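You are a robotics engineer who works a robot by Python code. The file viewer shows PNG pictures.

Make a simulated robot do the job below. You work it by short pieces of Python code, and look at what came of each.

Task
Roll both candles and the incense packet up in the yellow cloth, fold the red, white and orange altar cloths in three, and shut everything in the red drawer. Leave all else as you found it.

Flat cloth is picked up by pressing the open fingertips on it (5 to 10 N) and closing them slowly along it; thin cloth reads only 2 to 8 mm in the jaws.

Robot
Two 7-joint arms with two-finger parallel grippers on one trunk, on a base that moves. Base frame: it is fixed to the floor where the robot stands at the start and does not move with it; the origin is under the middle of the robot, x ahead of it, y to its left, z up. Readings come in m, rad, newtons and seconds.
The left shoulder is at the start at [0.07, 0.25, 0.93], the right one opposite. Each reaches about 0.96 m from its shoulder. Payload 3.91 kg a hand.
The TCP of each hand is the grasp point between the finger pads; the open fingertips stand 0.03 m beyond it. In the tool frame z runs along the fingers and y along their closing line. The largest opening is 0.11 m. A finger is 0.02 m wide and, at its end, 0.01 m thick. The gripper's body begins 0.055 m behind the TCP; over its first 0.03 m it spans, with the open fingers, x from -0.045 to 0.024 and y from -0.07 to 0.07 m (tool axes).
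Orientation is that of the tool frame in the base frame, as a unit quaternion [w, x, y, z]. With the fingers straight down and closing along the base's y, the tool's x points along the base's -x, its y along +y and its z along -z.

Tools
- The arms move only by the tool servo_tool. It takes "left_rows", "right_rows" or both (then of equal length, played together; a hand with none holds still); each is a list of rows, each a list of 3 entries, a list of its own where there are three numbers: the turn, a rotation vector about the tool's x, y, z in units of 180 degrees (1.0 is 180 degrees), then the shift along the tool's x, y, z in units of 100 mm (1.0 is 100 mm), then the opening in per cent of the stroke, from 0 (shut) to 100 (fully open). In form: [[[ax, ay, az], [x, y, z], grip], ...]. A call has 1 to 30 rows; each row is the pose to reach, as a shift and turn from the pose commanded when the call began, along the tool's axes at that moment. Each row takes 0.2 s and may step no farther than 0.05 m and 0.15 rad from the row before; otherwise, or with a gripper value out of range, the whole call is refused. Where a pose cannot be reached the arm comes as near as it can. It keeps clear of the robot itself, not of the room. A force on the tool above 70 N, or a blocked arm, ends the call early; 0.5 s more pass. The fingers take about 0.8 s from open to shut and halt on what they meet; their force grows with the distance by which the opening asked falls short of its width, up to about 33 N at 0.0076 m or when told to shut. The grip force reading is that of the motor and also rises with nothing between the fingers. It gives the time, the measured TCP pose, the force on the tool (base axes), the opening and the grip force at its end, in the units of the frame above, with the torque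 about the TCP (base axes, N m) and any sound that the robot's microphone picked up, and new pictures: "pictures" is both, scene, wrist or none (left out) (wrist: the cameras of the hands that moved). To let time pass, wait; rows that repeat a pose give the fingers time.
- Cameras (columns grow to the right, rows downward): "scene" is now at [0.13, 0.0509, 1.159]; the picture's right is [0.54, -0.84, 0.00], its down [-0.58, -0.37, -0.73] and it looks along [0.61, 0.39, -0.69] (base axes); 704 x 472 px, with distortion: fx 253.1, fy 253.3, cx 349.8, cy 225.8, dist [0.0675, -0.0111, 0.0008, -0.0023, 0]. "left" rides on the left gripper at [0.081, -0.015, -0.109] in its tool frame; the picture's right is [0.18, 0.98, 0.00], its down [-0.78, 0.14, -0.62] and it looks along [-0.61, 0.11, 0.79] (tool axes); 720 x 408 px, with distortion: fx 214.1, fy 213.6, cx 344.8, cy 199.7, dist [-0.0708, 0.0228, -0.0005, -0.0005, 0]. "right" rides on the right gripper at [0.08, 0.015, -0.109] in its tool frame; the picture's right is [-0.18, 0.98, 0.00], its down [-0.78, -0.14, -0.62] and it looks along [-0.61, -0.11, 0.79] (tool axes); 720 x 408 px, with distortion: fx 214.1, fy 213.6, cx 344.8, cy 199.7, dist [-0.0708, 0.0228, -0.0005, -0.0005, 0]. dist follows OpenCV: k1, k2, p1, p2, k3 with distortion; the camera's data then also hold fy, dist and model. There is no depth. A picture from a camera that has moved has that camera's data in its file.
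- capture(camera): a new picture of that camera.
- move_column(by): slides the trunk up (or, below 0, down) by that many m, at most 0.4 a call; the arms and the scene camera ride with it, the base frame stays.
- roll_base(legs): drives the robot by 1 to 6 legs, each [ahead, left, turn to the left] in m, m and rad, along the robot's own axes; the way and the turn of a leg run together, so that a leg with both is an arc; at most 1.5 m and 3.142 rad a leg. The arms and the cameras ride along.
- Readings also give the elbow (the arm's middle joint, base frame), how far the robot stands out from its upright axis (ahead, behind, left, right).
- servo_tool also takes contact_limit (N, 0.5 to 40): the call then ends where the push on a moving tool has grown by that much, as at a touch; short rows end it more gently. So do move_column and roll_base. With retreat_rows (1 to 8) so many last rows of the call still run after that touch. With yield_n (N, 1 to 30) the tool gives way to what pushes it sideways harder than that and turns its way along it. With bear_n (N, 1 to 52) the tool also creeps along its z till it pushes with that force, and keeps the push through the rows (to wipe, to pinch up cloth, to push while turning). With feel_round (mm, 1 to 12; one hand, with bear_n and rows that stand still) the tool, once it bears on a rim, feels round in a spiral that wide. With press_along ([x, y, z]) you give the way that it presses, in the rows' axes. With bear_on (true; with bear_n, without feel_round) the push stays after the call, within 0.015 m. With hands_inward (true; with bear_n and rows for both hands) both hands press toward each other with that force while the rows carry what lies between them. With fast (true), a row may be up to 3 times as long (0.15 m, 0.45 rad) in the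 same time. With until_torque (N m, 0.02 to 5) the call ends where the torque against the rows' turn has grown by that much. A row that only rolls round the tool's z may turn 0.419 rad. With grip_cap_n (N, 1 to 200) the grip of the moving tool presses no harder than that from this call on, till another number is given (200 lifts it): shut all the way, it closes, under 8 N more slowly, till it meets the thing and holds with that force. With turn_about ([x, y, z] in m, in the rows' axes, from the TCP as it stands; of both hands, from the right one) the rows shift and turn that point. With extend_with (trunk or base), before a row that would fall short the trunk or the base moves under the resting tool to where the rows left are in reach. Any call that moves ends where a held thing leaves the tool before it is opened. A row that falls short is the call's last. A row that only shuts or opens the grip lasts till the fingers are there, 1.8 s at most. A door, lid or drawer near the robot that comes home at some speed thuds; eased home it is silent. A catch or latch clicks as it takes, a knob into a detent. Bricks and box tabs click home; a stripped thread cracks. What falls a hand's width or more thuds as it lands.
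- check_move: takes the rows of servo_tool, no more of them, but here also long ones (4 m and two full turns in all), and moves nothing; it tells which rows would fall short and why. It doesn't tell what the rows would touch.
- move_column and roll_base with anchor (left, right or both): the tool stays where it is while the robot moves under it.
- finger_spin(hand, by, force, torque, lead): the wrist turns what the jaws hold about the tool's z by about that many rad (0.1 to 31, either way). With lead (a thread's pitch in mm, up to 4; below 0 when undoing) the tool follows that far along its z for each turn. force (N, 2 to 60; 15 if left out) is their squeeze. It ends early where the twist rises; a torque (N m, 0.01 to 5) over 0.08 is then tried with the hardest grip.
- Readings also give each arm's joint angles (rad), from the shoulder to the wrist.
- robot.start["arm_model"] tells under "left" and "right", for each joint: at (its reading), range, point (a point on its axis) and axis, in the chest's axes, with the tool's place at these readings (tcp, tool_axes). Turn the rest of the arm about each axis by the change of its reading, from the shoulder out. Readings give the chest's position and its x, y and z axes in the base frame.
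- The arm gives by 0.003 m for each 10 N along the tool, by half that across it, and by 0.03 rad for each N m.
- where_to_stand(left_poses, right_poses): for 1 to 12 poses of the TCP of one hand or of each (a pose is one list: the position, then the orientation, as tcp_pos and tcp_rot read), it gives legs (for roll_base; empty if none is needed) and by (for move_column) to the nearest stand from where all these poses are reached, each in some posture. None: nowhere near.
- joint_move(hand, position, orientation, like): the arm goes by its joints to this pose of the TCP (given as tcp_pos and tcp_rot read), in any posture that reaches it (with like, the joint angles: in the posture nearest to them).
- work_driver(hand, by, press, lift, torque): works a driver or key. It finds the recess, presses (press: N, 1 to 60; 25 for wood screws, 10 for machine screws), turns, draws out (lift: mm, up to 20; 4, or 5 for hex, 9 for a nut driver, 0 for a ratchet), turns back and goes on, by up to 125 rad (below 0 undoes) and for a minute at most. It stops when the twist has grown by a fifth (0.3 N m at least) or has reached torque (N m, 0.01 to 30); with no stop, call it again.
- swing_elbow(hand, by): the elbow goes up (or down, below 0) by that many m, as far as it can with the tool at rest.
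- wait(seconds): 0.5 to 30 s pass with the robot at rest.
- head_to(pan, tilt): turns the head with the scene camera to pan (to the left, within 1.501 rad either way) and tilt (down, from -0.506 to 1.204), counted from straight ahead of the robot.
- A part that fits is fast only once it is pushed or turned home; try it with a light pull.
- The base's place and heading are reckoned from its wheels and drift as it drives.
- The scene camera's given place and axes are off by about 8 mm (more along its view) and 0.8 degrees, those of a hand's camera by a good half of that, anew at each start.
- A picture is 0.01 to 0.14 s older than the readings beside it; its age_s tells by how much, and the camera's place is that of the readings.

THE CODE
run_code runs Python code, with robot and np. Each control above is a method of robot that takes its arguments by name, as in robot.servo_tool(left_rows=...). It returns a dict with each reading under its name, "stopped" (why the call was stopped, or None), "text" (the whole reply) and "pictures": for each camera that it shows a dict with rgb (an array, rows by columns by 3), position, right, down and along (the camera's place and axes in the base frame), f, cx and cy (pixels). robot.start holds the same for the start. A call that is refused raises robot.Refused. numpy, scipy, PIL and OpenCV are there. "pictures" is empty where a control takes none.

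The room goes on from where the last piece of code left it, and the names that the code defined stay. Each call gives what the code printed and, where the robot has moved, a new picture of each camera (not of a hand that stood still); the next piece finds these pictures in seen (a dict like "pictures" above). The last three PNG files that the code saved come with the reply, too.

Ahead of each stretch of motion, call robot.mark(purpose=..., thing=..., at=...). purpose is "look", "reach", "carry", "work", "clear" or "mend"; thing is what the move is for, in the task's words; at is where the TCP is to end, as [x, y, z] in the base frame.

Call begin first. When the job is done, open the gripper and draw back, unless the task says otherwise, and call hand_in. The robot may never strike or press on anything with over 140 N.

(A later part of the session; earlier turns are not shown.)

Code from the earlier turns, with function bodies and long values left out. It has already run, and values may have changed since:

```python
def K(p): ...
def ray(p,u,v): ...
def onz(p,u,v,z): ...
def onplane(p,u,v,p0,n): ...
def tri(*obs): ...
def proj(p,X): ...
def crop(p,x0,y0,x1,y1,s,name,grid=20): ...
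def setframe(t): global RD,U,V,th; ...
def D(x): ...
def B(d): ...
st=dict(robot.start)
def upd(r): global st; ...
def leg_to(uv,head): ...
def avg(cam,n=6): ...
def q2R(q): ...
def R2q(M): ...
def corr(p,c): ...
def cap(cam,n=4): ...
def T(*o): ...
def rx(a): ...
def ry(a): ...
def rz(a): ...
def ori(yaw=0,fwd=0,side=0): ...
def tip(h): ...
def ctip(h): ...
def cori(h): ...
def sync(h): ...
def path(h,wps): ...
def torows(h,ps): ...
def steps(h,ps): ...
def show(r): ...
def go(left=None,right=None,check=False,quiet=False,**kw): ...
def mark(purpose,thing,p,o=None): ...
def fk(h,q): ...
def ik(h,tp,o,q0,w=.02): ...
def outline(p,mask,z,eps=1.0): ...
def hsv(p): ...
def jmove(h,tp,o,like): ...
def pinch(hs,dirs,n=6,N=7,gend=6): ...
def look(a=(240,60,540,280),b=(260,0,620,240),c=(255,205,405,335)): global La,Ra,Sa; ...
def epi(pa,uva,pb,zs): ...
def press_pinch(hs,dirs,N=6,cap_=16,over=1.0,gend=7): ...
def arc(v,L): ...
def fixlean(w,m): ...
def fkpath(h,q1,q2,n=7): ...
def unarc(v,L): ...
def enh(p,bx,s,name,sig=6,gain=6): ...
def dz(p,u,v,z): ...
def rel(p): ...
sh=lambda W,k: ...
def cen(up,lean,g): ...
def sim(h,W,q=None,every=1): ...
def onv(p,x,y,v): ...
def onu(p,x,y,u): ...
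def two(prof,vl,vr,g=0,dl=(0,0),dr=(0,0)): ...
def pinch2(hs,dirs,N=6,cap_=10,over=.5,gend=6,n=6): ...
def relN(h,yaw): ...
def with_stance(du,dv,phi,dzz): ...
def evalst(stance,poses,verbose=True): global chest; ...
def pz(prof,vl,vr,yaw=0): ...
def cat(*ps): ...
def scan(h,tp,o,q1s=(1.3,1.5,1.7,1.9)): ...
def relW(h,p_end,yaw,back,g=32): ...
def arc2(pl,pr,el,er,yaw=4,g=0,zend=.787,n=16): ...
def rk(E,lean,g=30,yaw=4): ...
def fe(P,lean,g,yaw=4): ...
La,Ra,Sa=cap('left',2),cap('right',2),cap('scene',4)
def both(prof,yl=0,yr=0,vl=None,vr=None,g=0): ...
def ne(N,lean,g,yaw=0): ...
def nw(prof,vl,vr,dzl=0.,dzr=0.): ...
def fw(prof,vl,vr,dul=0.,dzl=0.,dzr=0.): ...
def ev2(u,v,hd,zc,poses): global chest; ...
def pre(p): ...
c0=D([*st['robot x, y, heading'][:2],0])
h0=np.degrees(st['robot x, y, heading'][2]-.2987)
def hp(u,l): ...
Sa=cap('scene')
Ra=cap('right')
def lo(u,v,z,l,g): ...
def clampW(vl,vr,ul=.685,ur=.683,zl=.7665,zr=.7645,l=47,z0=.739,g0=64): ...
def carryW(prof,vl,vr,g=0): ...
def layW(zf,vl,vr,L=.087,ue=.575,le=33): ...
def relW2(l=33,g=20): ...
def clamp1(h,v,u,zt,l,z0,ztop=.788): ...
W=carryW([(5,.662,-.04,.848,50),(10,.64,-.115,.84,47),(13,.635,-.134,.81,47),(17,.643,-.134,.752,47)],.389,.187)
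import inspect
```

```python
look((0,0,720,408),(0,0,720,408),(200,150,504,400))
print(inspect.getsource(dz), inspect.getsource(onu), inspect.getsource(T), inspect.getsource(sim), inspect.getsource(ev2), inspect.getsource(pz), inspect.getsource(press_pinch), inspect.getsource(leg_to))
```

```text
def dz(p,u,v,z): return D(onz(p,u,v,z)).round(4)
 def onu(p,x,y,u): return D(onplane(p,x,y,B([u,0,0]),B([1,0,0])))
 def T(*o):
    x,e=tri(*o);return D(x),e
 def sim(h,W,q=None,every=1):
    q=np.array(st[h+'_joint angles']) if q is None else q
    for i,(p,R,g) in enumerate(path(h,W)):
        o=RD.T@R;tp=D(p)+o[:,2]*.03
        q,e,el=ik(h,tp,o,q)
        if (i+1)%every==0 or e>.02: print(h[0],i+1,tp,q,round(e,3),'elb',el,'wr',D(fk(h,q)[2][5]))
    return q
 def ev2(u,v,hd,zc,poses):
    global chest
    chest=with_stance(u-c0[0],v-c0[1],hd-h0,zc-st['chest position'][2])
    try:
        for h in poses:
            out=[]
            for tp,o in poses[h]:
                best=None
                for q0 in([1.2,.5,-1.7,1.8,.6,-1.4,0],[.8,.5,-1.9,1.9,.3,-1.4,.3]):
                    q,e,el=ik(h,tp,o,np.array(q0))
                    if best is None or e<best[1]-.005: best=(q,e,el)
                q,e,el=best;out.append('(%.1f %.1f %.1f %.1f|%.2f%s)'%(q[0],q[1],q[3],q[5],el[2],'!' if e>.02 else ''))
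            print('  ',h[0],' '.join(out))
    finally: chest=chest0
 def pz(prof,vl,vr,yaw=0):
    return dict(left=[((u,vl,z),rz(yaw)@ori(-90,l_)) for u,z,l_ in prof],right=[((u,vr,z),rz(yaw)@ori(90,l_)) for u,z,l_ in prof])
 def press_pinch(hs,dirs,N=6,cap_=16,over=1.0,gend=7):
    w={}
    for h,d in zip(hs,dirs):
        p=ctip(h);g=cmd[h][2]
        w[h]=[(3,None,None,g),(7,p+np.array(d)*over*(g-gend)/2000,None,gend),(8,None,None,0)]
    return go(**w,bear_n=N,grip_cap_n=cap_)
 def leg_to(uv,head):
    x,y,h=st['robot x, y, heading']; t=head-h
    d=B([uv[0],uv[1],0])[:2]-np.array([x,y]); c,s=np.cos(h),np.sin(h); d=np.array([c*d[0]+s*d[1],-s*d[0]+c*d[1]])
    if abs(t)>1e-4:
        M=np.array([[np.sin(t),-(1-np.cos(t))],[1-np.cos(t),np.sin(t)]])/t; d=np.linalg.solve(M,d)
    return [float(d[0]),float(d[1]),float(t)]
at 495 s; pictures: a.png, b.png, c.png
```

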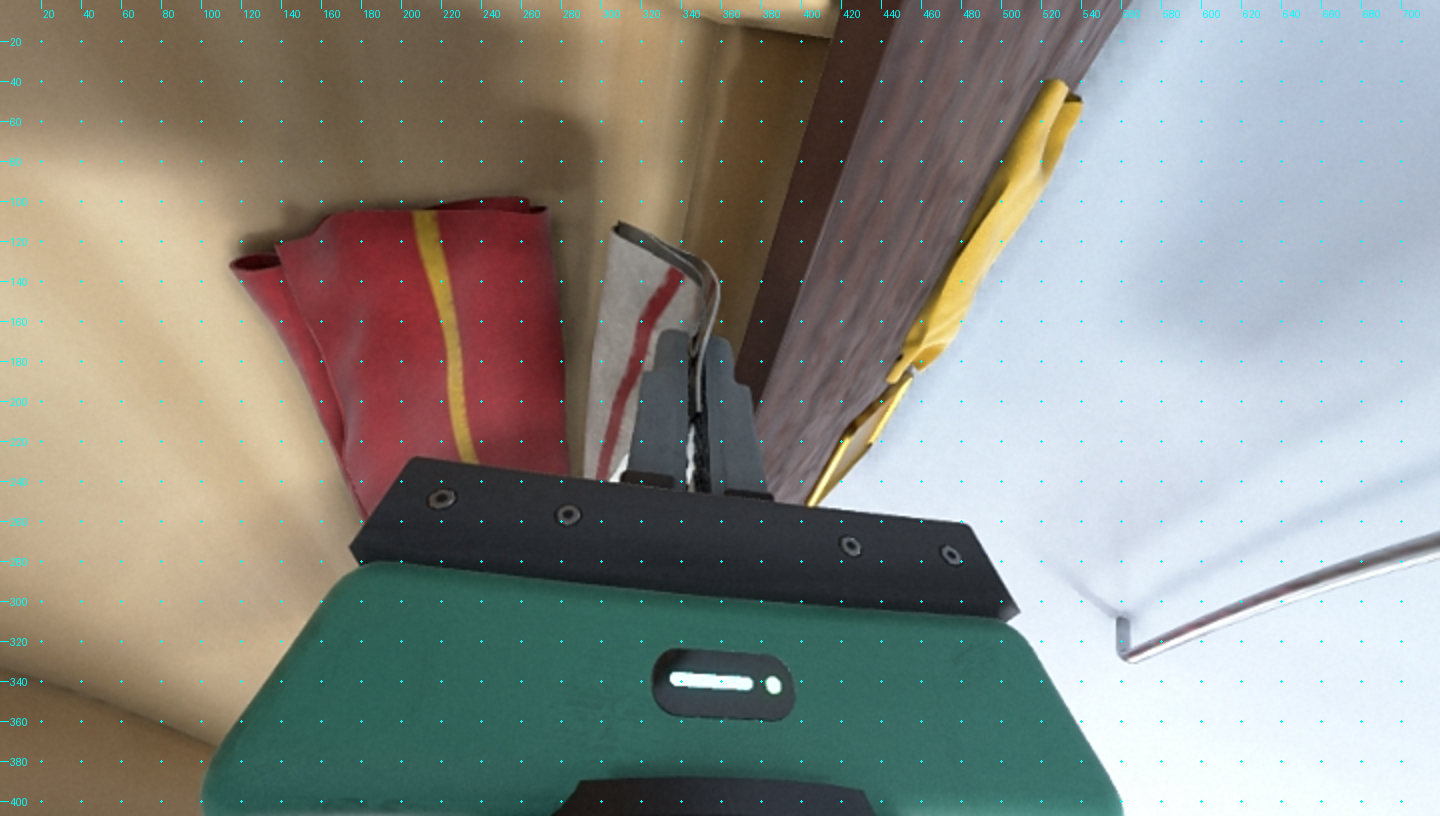

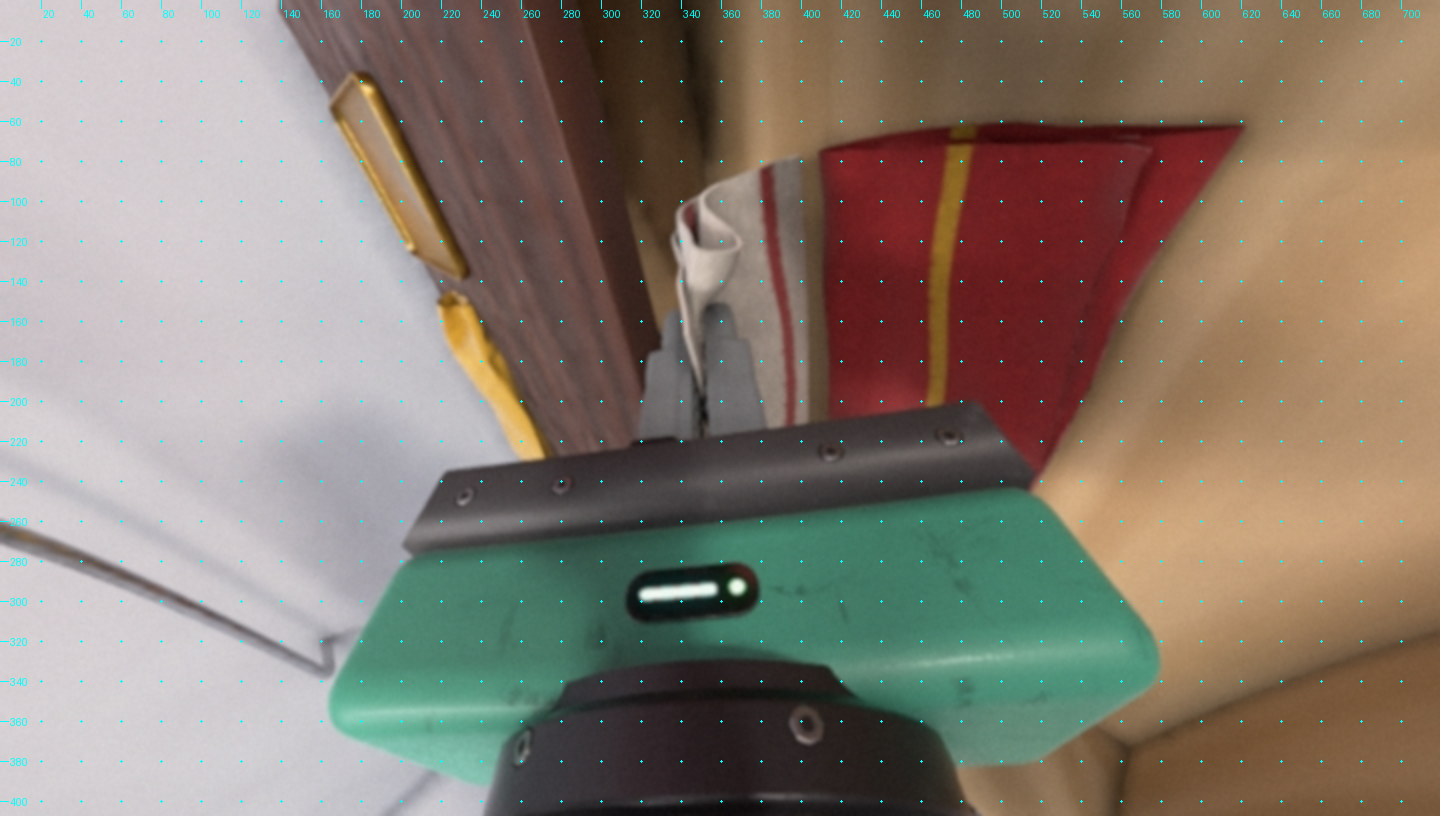

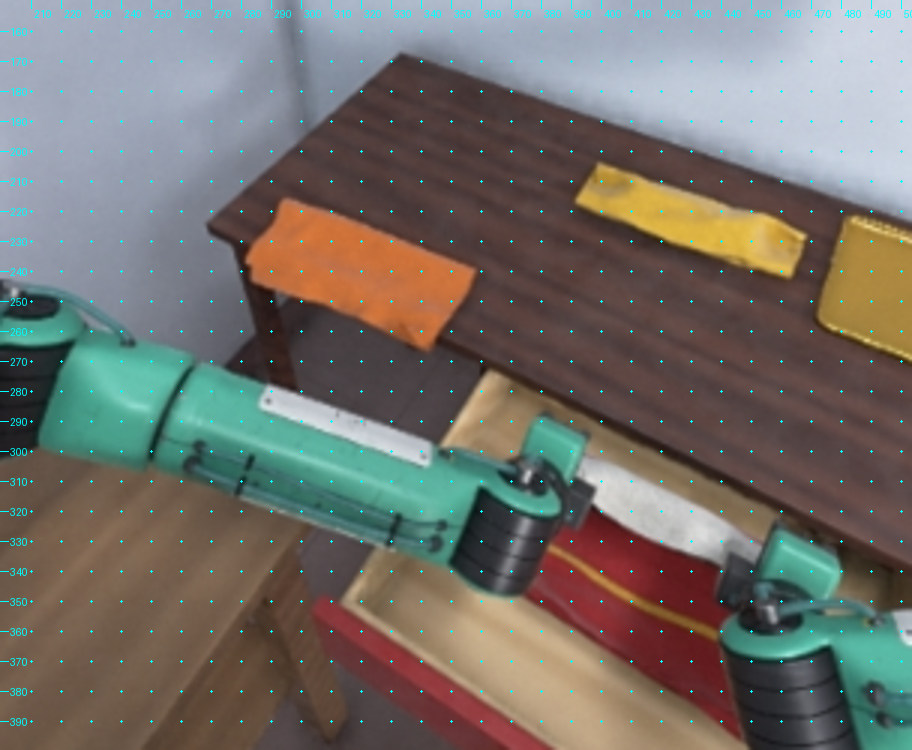

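```python
for v in (.28,.29): print('L low',onv(La,308,112,v),'bend',onv(La,355,133,v))
for v in (.015,.025): print('R low',onv(Ra,400,78,v),'bend',onv(Ra,340,103,v))
print('red far L',dz(La,273,104,.65),'near',dz(La,116,131,.645),'R',dz(Ra,410,75,.645),dz(Ra,620,63,.64))
print(T((La,295,235),(Ra,403,212)) if False else '')
for z in (.66,.67,.68): print(z,dz(La,296,180,z),dz(Ra,402,150,z))
W=carryW([(2,.642,0,.741,47),(5,.625,0,.723,44),(8,.600,0,.700,40),(11,.582,0,.678,36),(14,.575,0,.665,34)],.255,.052)
go(**W,check=True)
for h in W: sim(h,W[h],every=7)
```

```text
L low [0.658 0.28  0.689] bend [0.662 0.28  0.741]
L low [0.636 0.29  0.715] bend [0.64  0.29  0.758]
R low [0.658 0.015 0.661] bend [0.659 0.015 0.737]
R low [0.691 0.025 0.616] bend [0.692 0.025 0.71 ]
red far L [0.648 0.276 0.65 ] near [0.535 0.266 0.645] R [0.658 0.016 0.645] [0.525 0.015 0.64 ]

0.66 [0.672 0.187 0.66 ] [0.66 0.09 0.66]
0.67 [0.664 0.196 0.67 ] [0.653 0.084 0.67 ]
0.68 [0.656 0.204 0.68 ] [0.646 0.078 0.68 ]
left steps 0.011 0.023
right steps 0.011 0.023
every row is in reach
l 7 [0.608 0.255 0.708] [ 0.943  0.337 -1.882  1.732  0.077 -1.115  0.017] 0.0 elb [0.346 0.578 1.011] wr [0.463 0.255 0.873]
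l 14 [0.575 0.255 0.665] [ 0.908  0.33  -1.909  1.692  0.171 -1.088 -0.013] 0.0 elb [0.34  0.573 1.   ] wr [0.452 0.255 0.847]
r 7 [0.608 0.052 0.708] [ 0.973  0.696 -2.066  2.023  0.038 -1.499  0.64 ] 0.0 elb [ 0.597 -0.243  1.053] wr [0.463 0.052 0.873]
r 14 [0.575 0.052 0.665] [ 0.917  0.669 -2.067  1.968  0.1   -1.409  0.65 ] 0.0 elb [ 0.588 -0.237  1.035] wr [0.452 0.052 0.847]
at 495 s; pictures: scene
```

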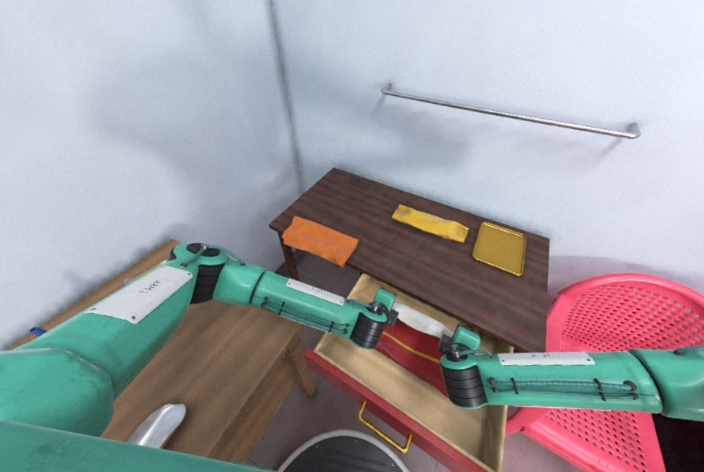

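```python
mark('carry','white altar cloth into the red drawer',[.575,.255,.665],ori(-90,34))
W=carryW([(2,.642,0,.739,47),(5,.627,0,.721,44),(8,.602,0,.699,40),(11,.583,0,.678,36),(14,.574,0,.665,34)],.255,.052)
r=go(**W)
look((100,40,460,260),(300,20,660,240),(300,250,500,400))
```

```text
t 498.1 stopped: None
left tip [0.574 0.255 0.665] w 0.0041 gf 32.8 F [ 0.7 -1.8  0.3] q [0.916, 0.33, -1.915, 1.702, 0.178, -1.093, -0.014] elb [0.34 0.58 1.  ]
right tip [0.574 0.051 0.665] w 0.003 gf 31.8 F [ 0.1  0.7 -0.1] q [0.906, 0.674, -2.058, 1.972, 0.091, -1.422, 0.648] elb [ 0.58 -0.24  1.03]
  > left joints allow a turn about the tool's z of: [3.665, -4.189]
  > right joints allow a turn about the tool's z of: [4.014, -4.014]
at 498 s; pictures: scene, right, left, a.png, b.png, c.png
```

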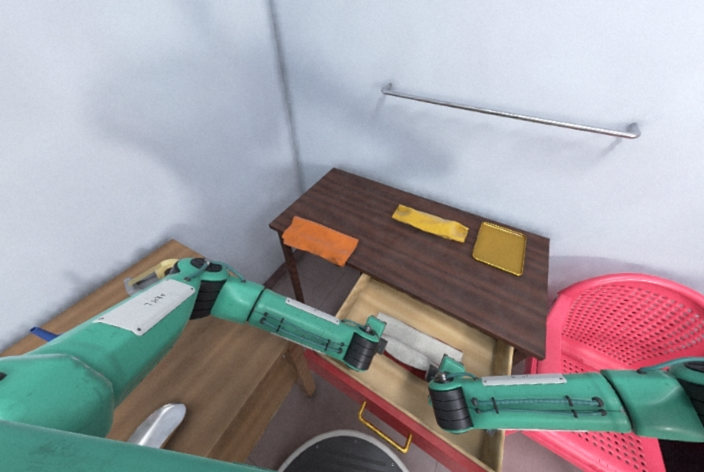

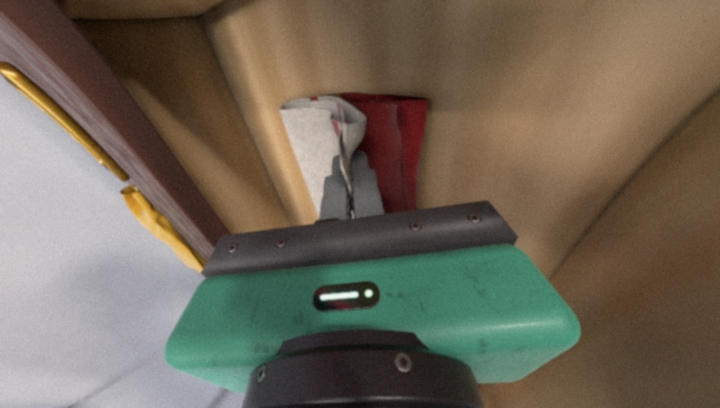

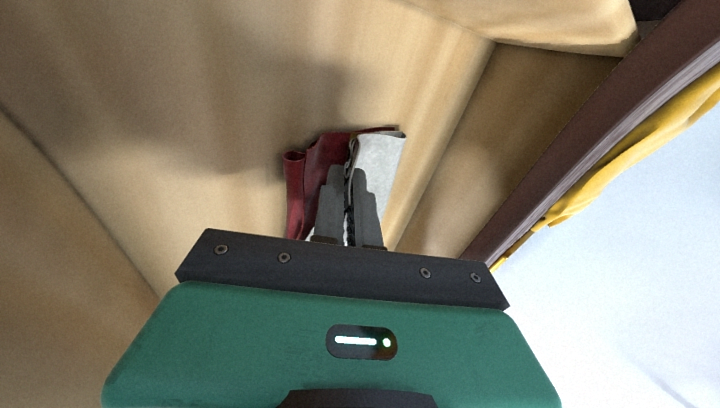

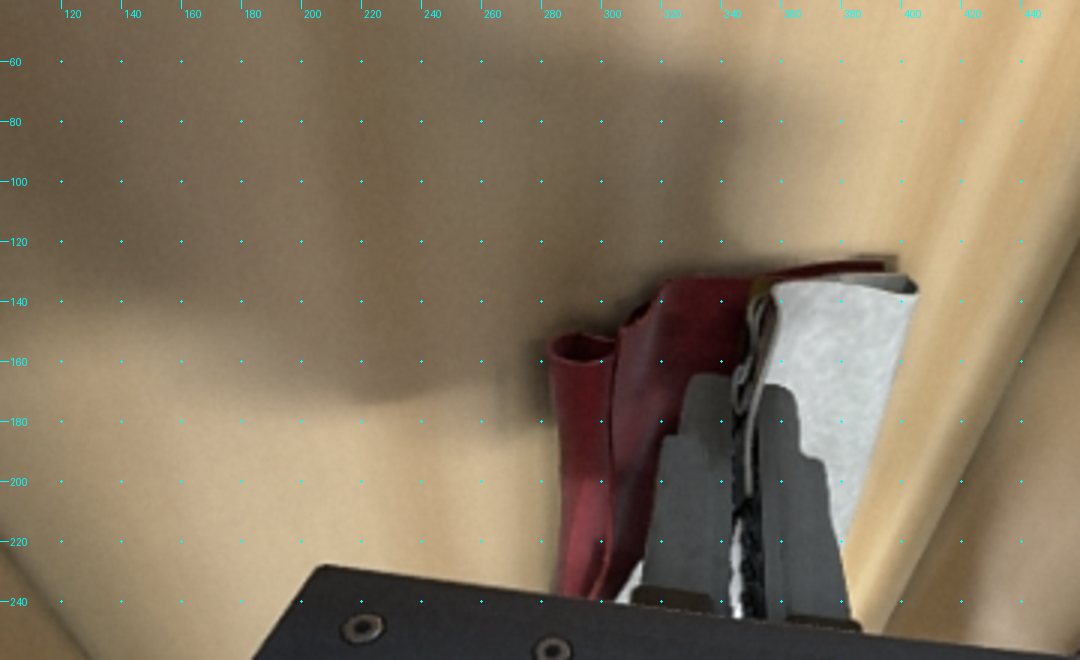

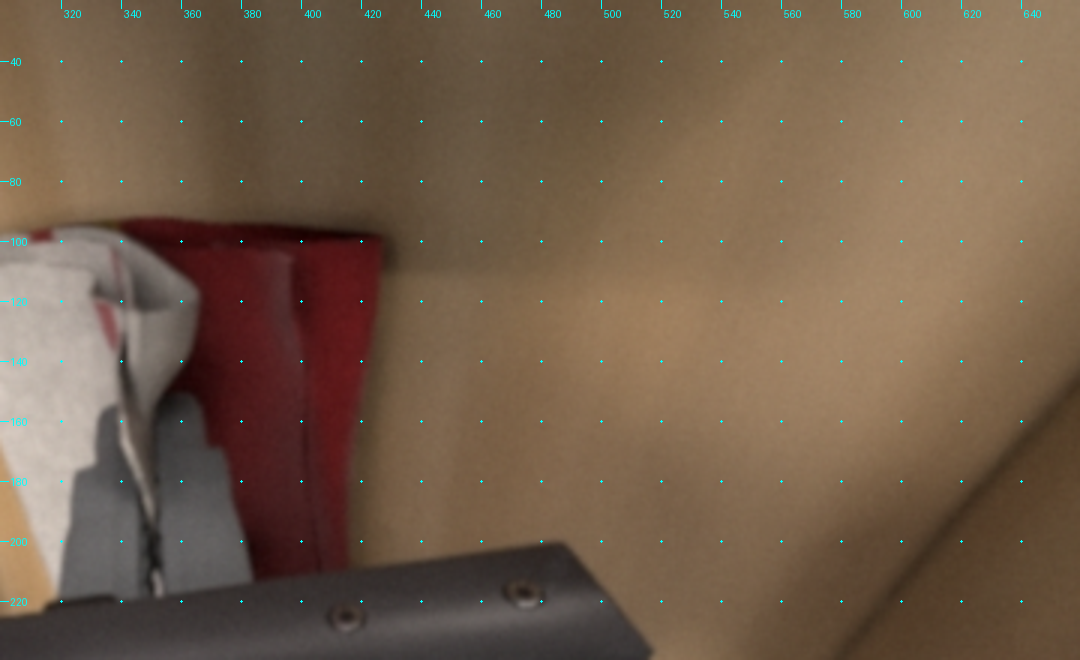

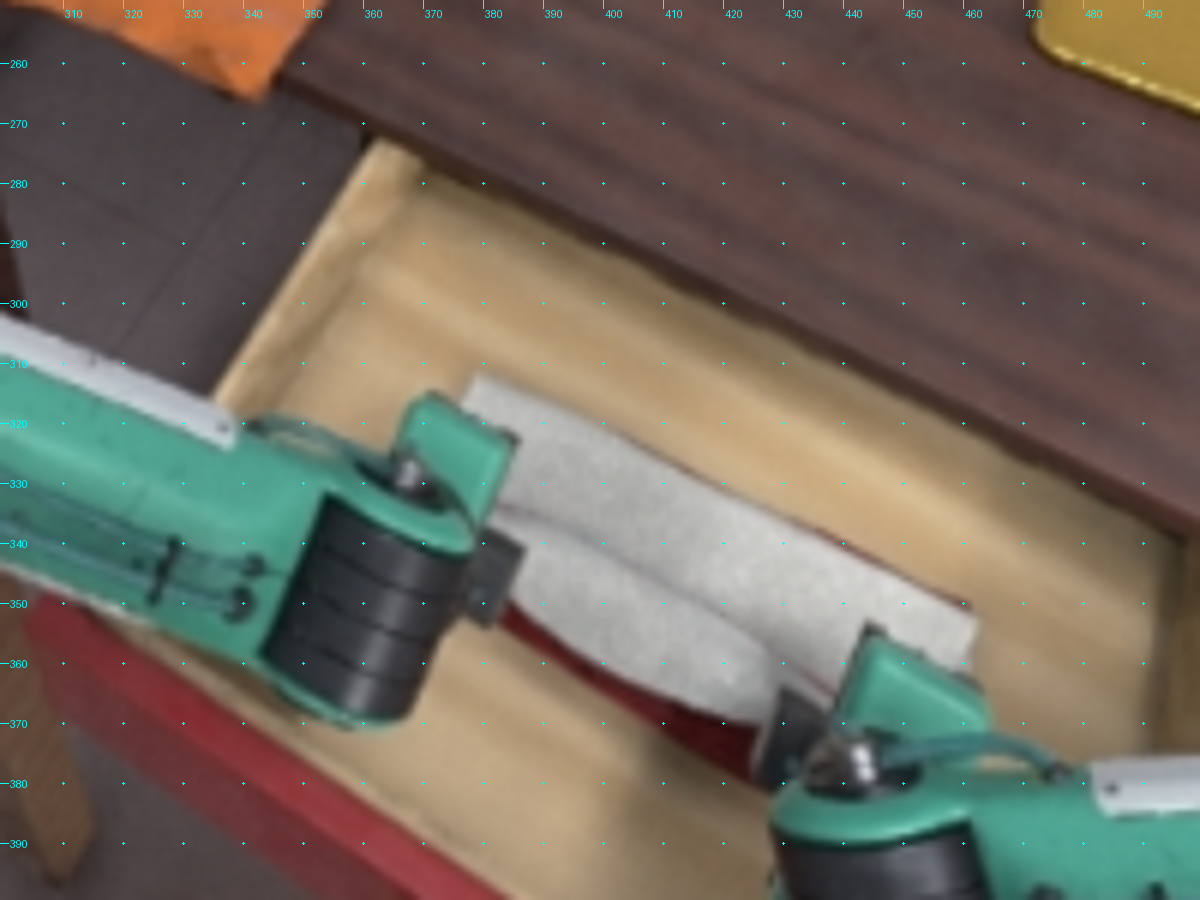

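```python
crop(Ra,265,80,405,220,8,'a.png',10)
crop(La,300,110,420,230,8,'b.png',10)
enh(Sa,(365,300,475,390),10,'c.png',sig=6,gain=3)
print(dz(La,405,136,.655),dz(La,358,134,.655),dz(Ra,281,107,.655),dz(Ra,330,108,.66),dz(Ra,365,118,.66))
print([dz(Sa,*p,.657) for p in((378,312),(462,352),(382,334),(405,345),(428,358),(385,350),(405,364),(425,371))])
```

```text
[0.644 0.277 0.655] [0.589 0.282 0.655] [0.645 0.013 0.655] [0.585 0.013 0.66 ] [0.557 0.02  0.66 ]
[array([0.637, 0.278, 0.657]), array([0.652, 0.013, 0.657]), array([0.579, 0.237, 0.657]), array([0.585, 0.164, 0.657]), array([0.585, 0.094, 0.657]), array([0.542, 0.211, 0.657]), array([0.537, 0.146, 0.657]), array([0.549, 0.091, 0.657])]
at 498 s; pictures: a.png, b.png, c.png
```

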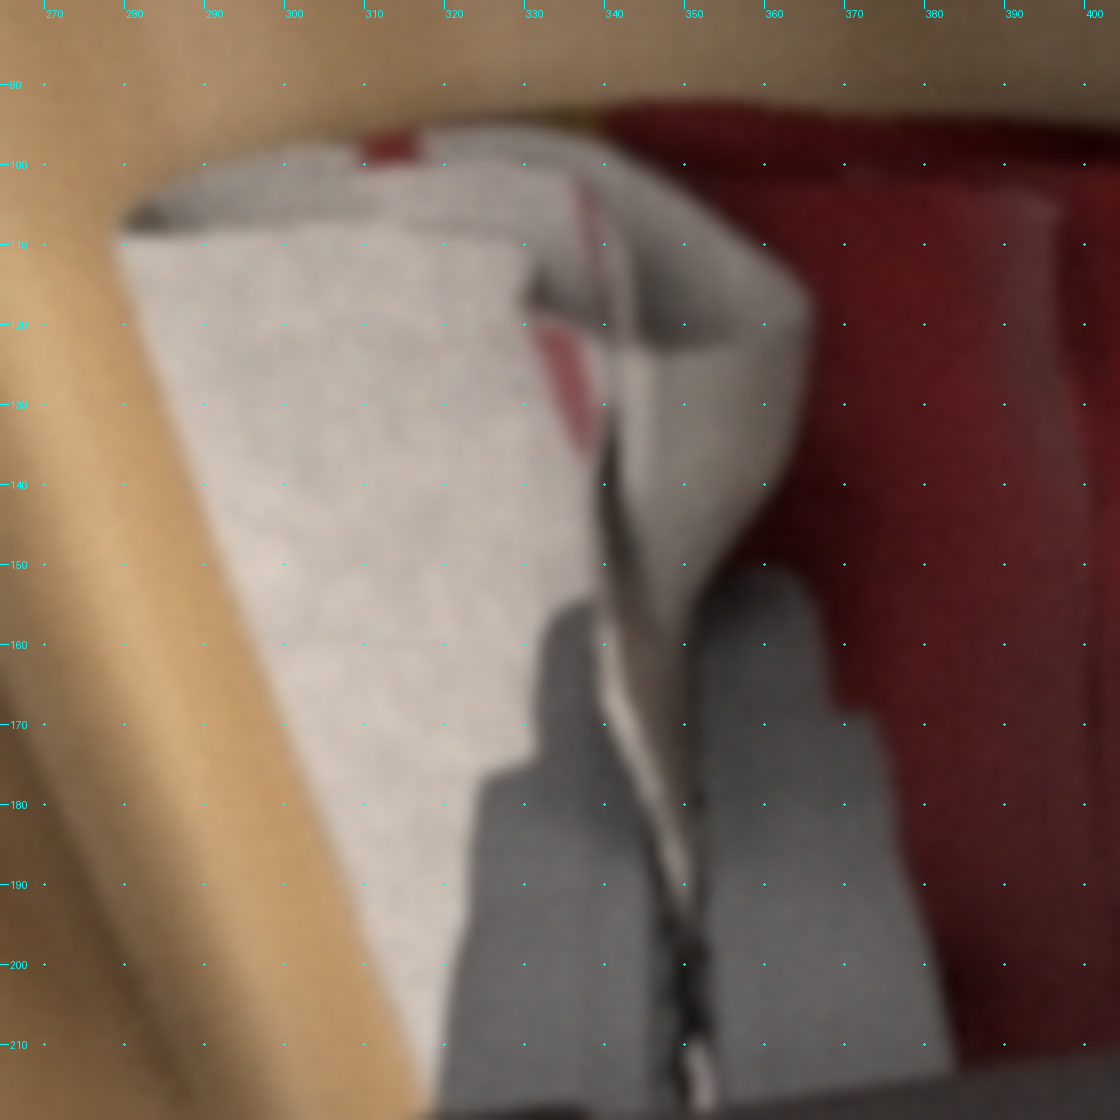

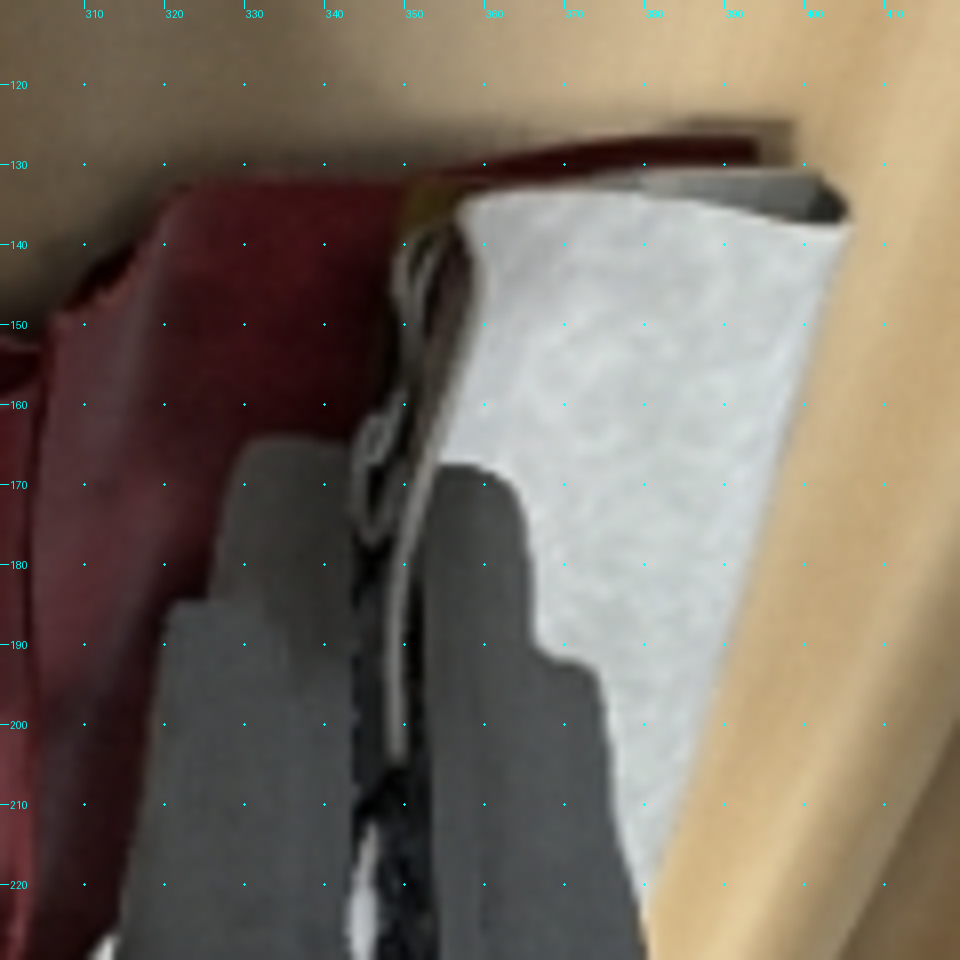

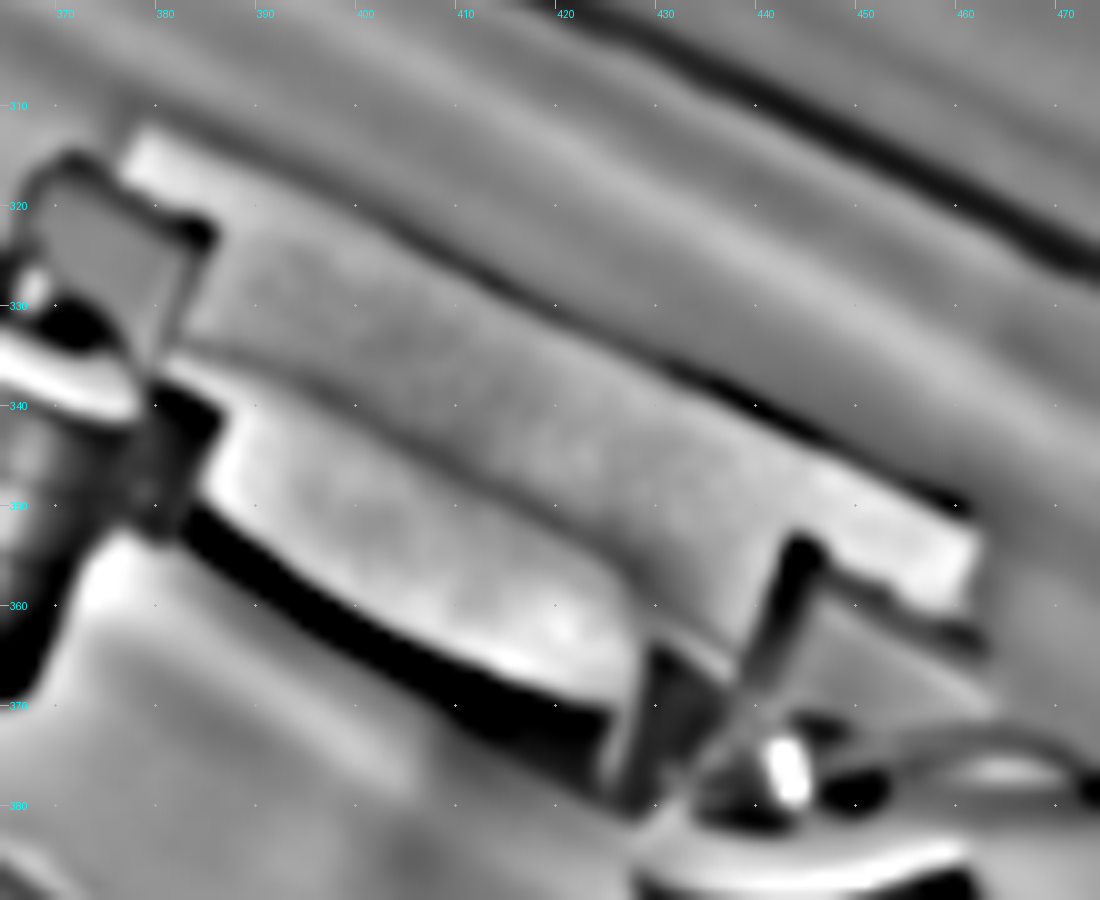

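```python
W=relW2(l=34)
W['left'].append((13,[.555,.262,.765],ori(-90,38),26))
W['right'].append((13,[.555,.059,.765],ori(90,38),26))
mark('clear','white altar cloth',[.555,.262,.765],ori(-90,38))
r=go(**W)
look((160,60,460,280),(280,20,600,240),(340,280,500,400))
```

```text
t 501.2 stopped: None
left tip [0.556 0.262 0.766] w 0.0244 gf 0.1 F [ 0.6 -0.6  0.3] q [1.005, 0.419, -1.878, 1.993, 0.182, -1.285, -0.007] elb [0.34 0.61 1.04]
right tip [0.555 0.058 0.765] w 0.0241 gf 0.1 F [-0.2 -0.8 -0.2] q [0.991, 0.7, -2.037, 2.239, 0.12, -1.676, 0.628] elb [ 0.6  -0.24  1.06]
  > left joints allow a turn about the tool's z of: [3.665, -4.363]
  > right joints allow a turn about the tool's z of: [4.014, -4.014]
at 501 s; pictures: scene, right, left, a.png, b.png, c.png
```

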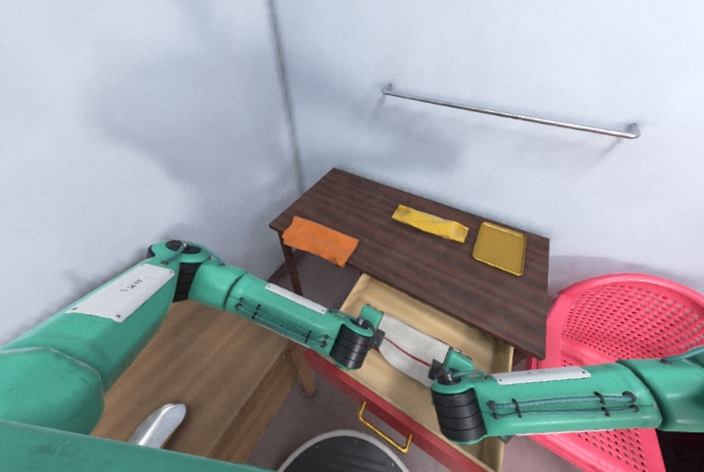

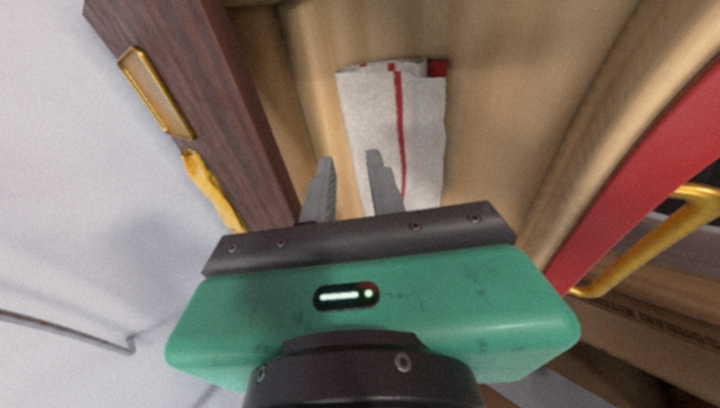

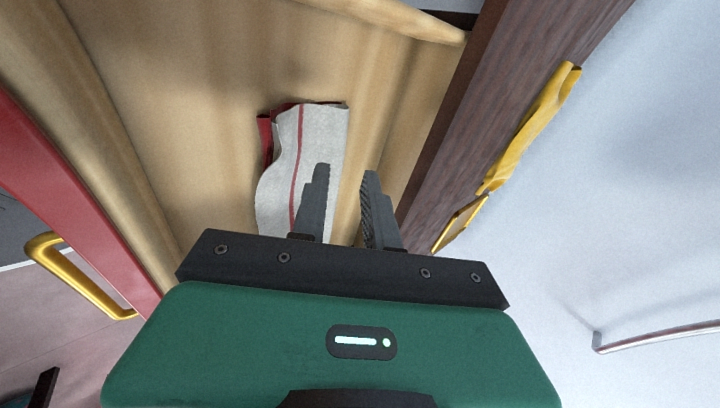

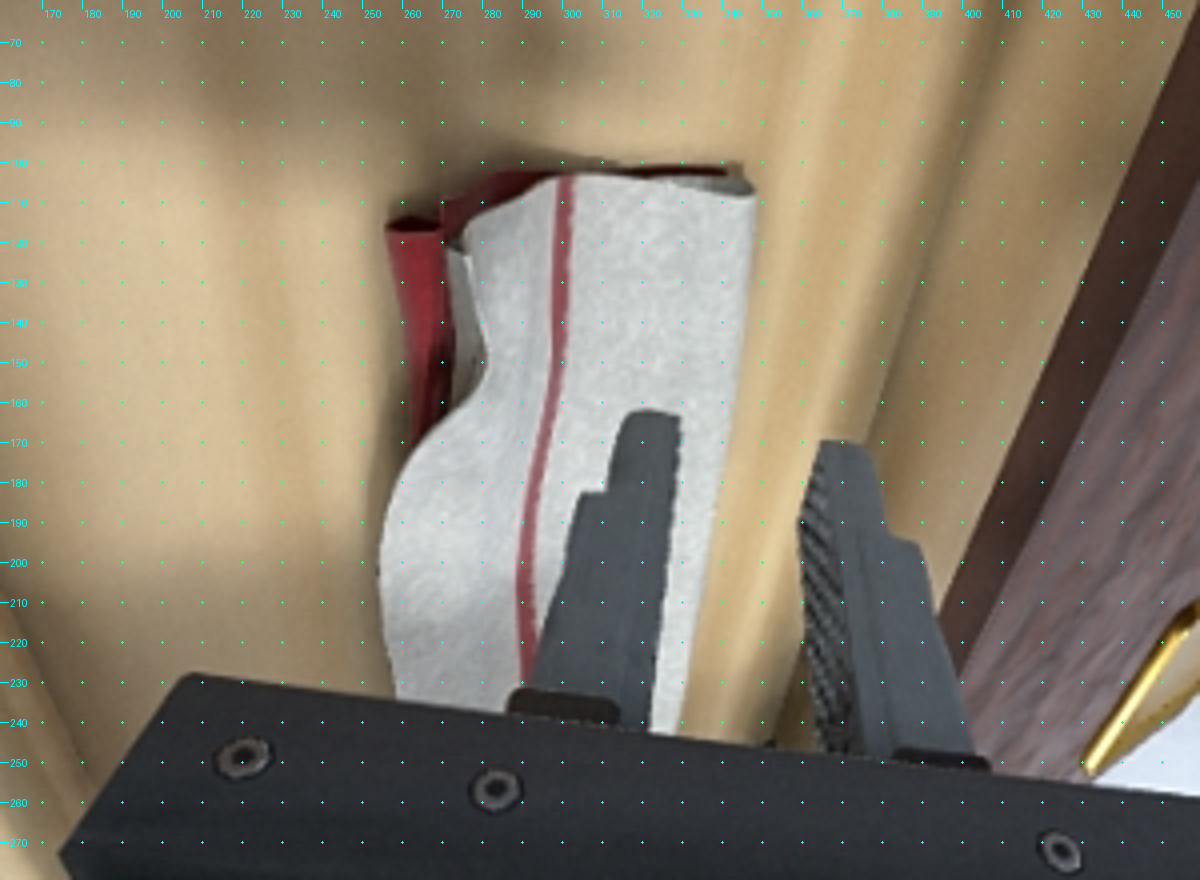

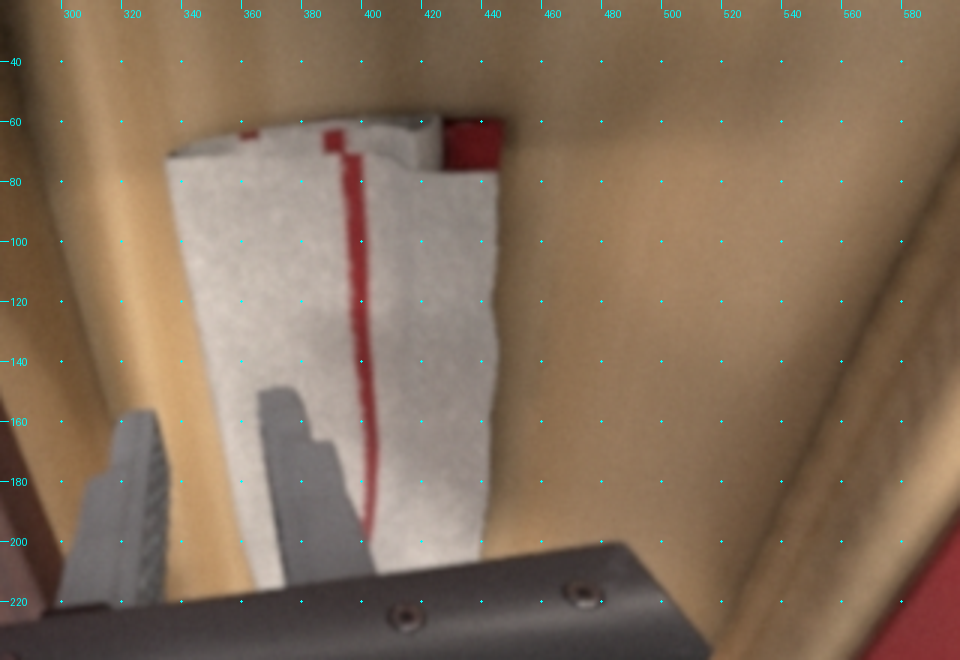

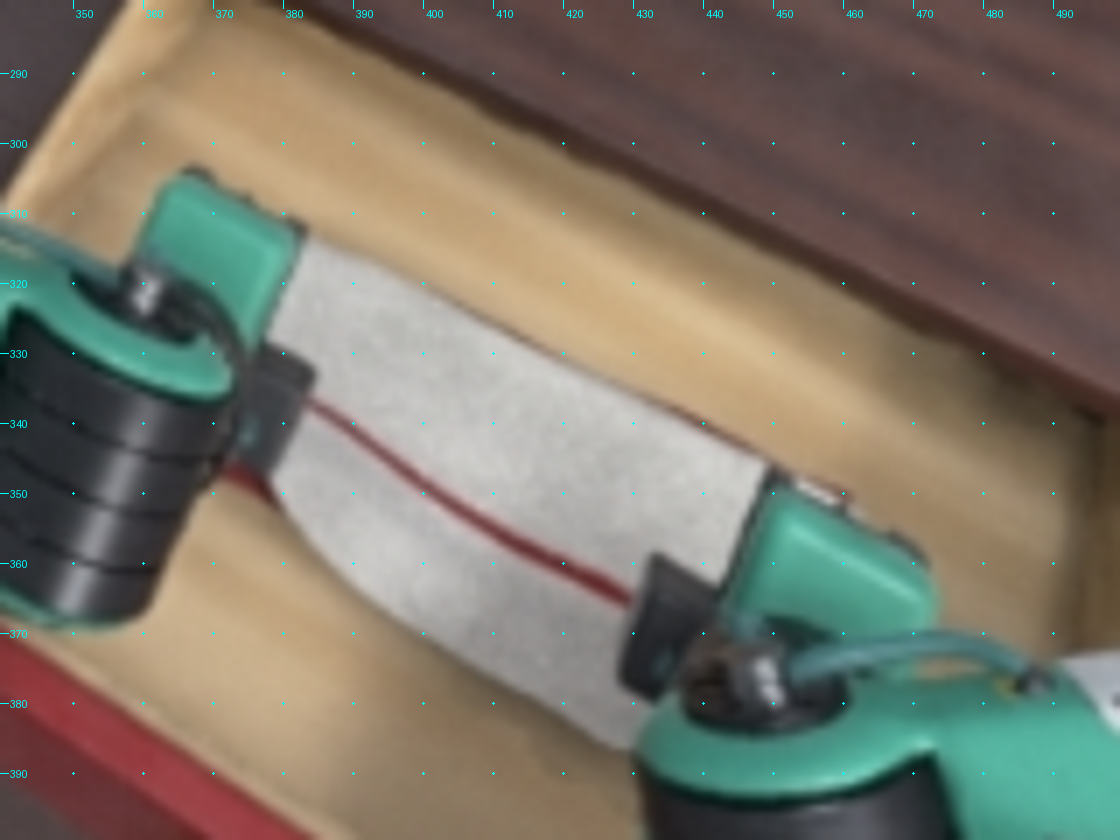

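```python
print('white L',[dz(La,*p,.66) for p in((348,107),(300,104),(276,116),(281,150),(266,168),(255,200),(258,235),(271,122),(272,158))])
print('white R',[dz(Ra,*p,.66) for p in((335,72),(396,72),(445,76),(445,140),(440,200),(427,60))])
print('scene',[dz(Sa,*p,.66) for p in((378,348),(390,363),(410,376),(428,386))])
crop(La,245,95,325,205,10,'a.png',10)
crop(Sa,275,205,370,275,12,'b.png',5)
print([dz(Sa,*p,.765) for p in((294,216),(358,239),(342,266),(282,237),(283,243))])
```

```text
white L [array([0.64 , 0.279, 0.66 ]), array([0.575, 0.282, 0.66 ]), array([0.549, 0.271, 0.66 ]), array([0.554, 0.233, 0.66 ]), array([0.536, 0.214, 0.66 ]), array([0.521, 0.172, 0.66 ]), array([0.52 , 0.111, 0.66 ]), array([0.544, 0.265, 0.66 ]), array([0.544, 0.225, 0.66 ])]
white R [array([0.644, 0.012, 0.66 ]), array([0.566, 0.018, 0.66 ]), array([0.519, 0.024, 0.66 ]), array([0.514, 0.083, 0.66 ]), array([0.513, 0.163, 0.66 ]), array([0.535, 0.01 , 0.66 ])]
scene [array([0.535, 0.231, 0.66 ]), array([0.516, 0.184, 0.66 ]), array([0.515, 0.124, 0.66 ]), array([0.517, 0.074, 0.66 ])]
[array([0.779, 0.722, 0.765]), array([0.8  , 0.446, 0.765]), array([0.669, 0.435, 0.765]), array([0.67 , 0.69 , 0.765]), array([0.65 , 0.669, 0.765])]
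at 501 s; pictures: a.png, b.png
```

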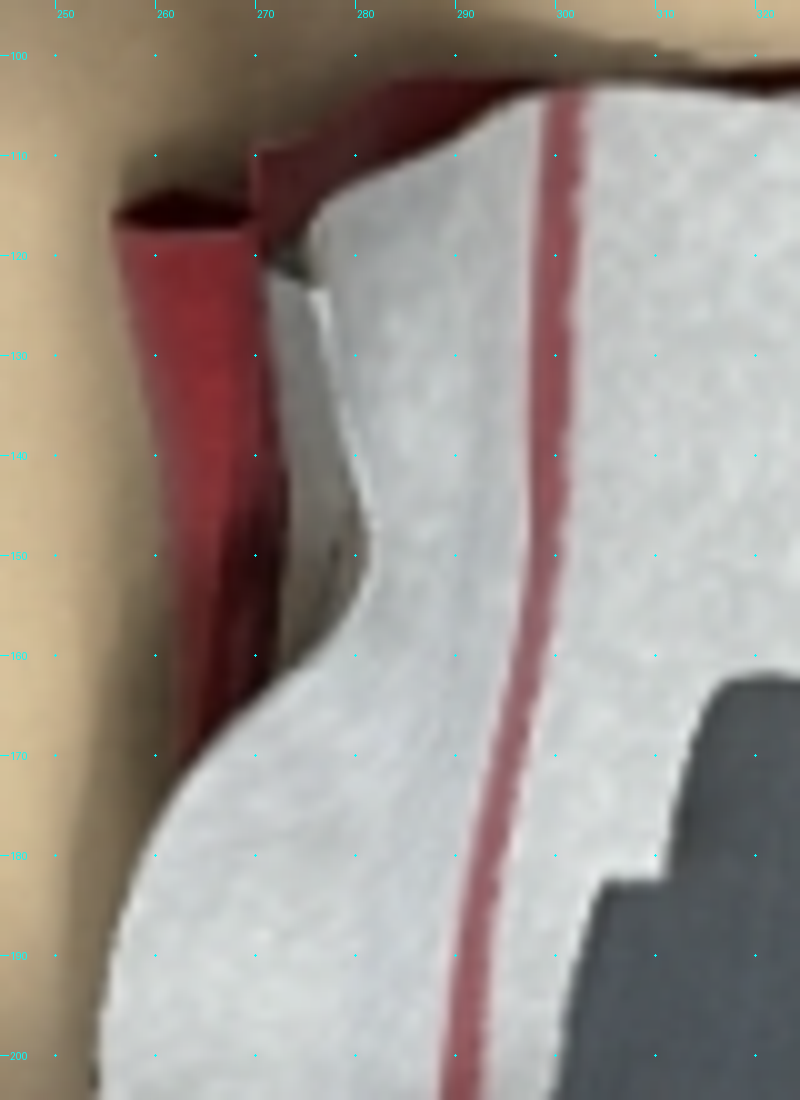

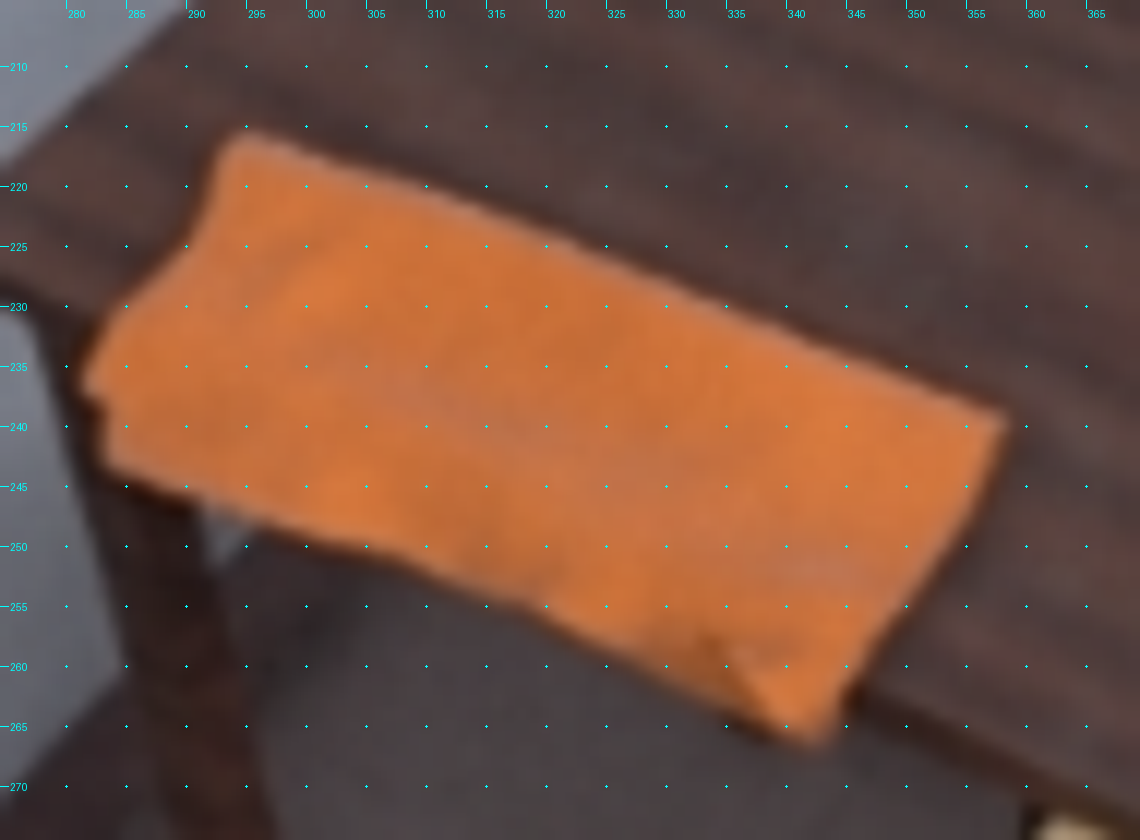

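```python
W=dict(left=[(7,[.580,.47,.790],ori(-90,44),48),(14,lo(.605,.675,.741,52,64),ori(-90,52),64)],
       right=[(7,[.580,.267,.790],ori(90,44),48),(14,lo(.605,.47,.738,54,64),ori(90,54),64)])
go(**W,check=True)
qs={}
for h in W: qs[h]=sim(h,W[h],every=4)
print([dz(Sa,*p,.74) for p in((125,290),(175,262),(172,240),(45,335),(165,425),(285,335))])
ev2(c0[0],c0[1],h0,st['chest position'][2],dict(left=[(lo(.688,.675,.739,58,58),ori(-90,58))],right=[(lo(.684,.47,.727,62,68),ori(90,62)),(lo(.684,.47,.735,58,68),ori(90,58))]))
```

```text
left steps 0.04 0.02
right steps 0.04 0.025
every row is in reach
l 4 [0.566 0.359 0.78 ] [ 1.067  0.655 -1.895  2.039  0.117 -1.091 -0.033] 0.0 elb [0.286 0.678 1.078] wr [0.42  0.359 0.945]
l 8 [0.586 0.503 0.789] [ 1.144  0.924 -1.906  1.946  0.092 -0.729 -0.099] 0.0 elb [0.207 0.733 1.13 ] wr [0.43  0.503 0.944]
l 12 [0.618 0.646 0.771] [ 1.115  1.018 -1.849  1.629  0.001 -0.322 -0.082] 0.0 elb [0.172 0.744 1.138] wr [0.45  0.646 0.913]
r 4 [0.566 0.156 0.78 ] [ 1.     0.454 -1.933  2.09   0.212 -1.784  0.602] 0.0 elb [ 0.612 -0.147  1.035] wr [0.42  0.156 0.945]
r 8 [0.586 0.3   0.789] [ 1.021  0.131 -1.841  1.743  0.283 -1.789  0.527] 0.0 elb [ 0.598 -0.019  1.027] wr [0.429 0.3   0.943]
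r 12 [0.617 0.442 0.769] [ 1.006 -0.212 -1.838  1.172  0.259 -1.612  0.44 ] 0.0 elb [0.539 0.105 1.029] wr [0.446 0.442 0.907]
[array([0.286, 0.972, 0.74 ]), array([0.422, 0.941, 0.74 ]), array([0.479, 1.038, 0.74 ]), array([0.116, 1.01 , 0.74 ]), array([0.142, 0.565, 0.74 ]), array([0.41 , 0.464, 0.74 ])]
   l (0.9 0.9 1.3 -0.2|1.07)
   r (1.0 -0.3 0.8 -1.4|1.03) (1.0 -0.3 0.8 -1.4|1.04)
at 501 s; pictures: scene
```

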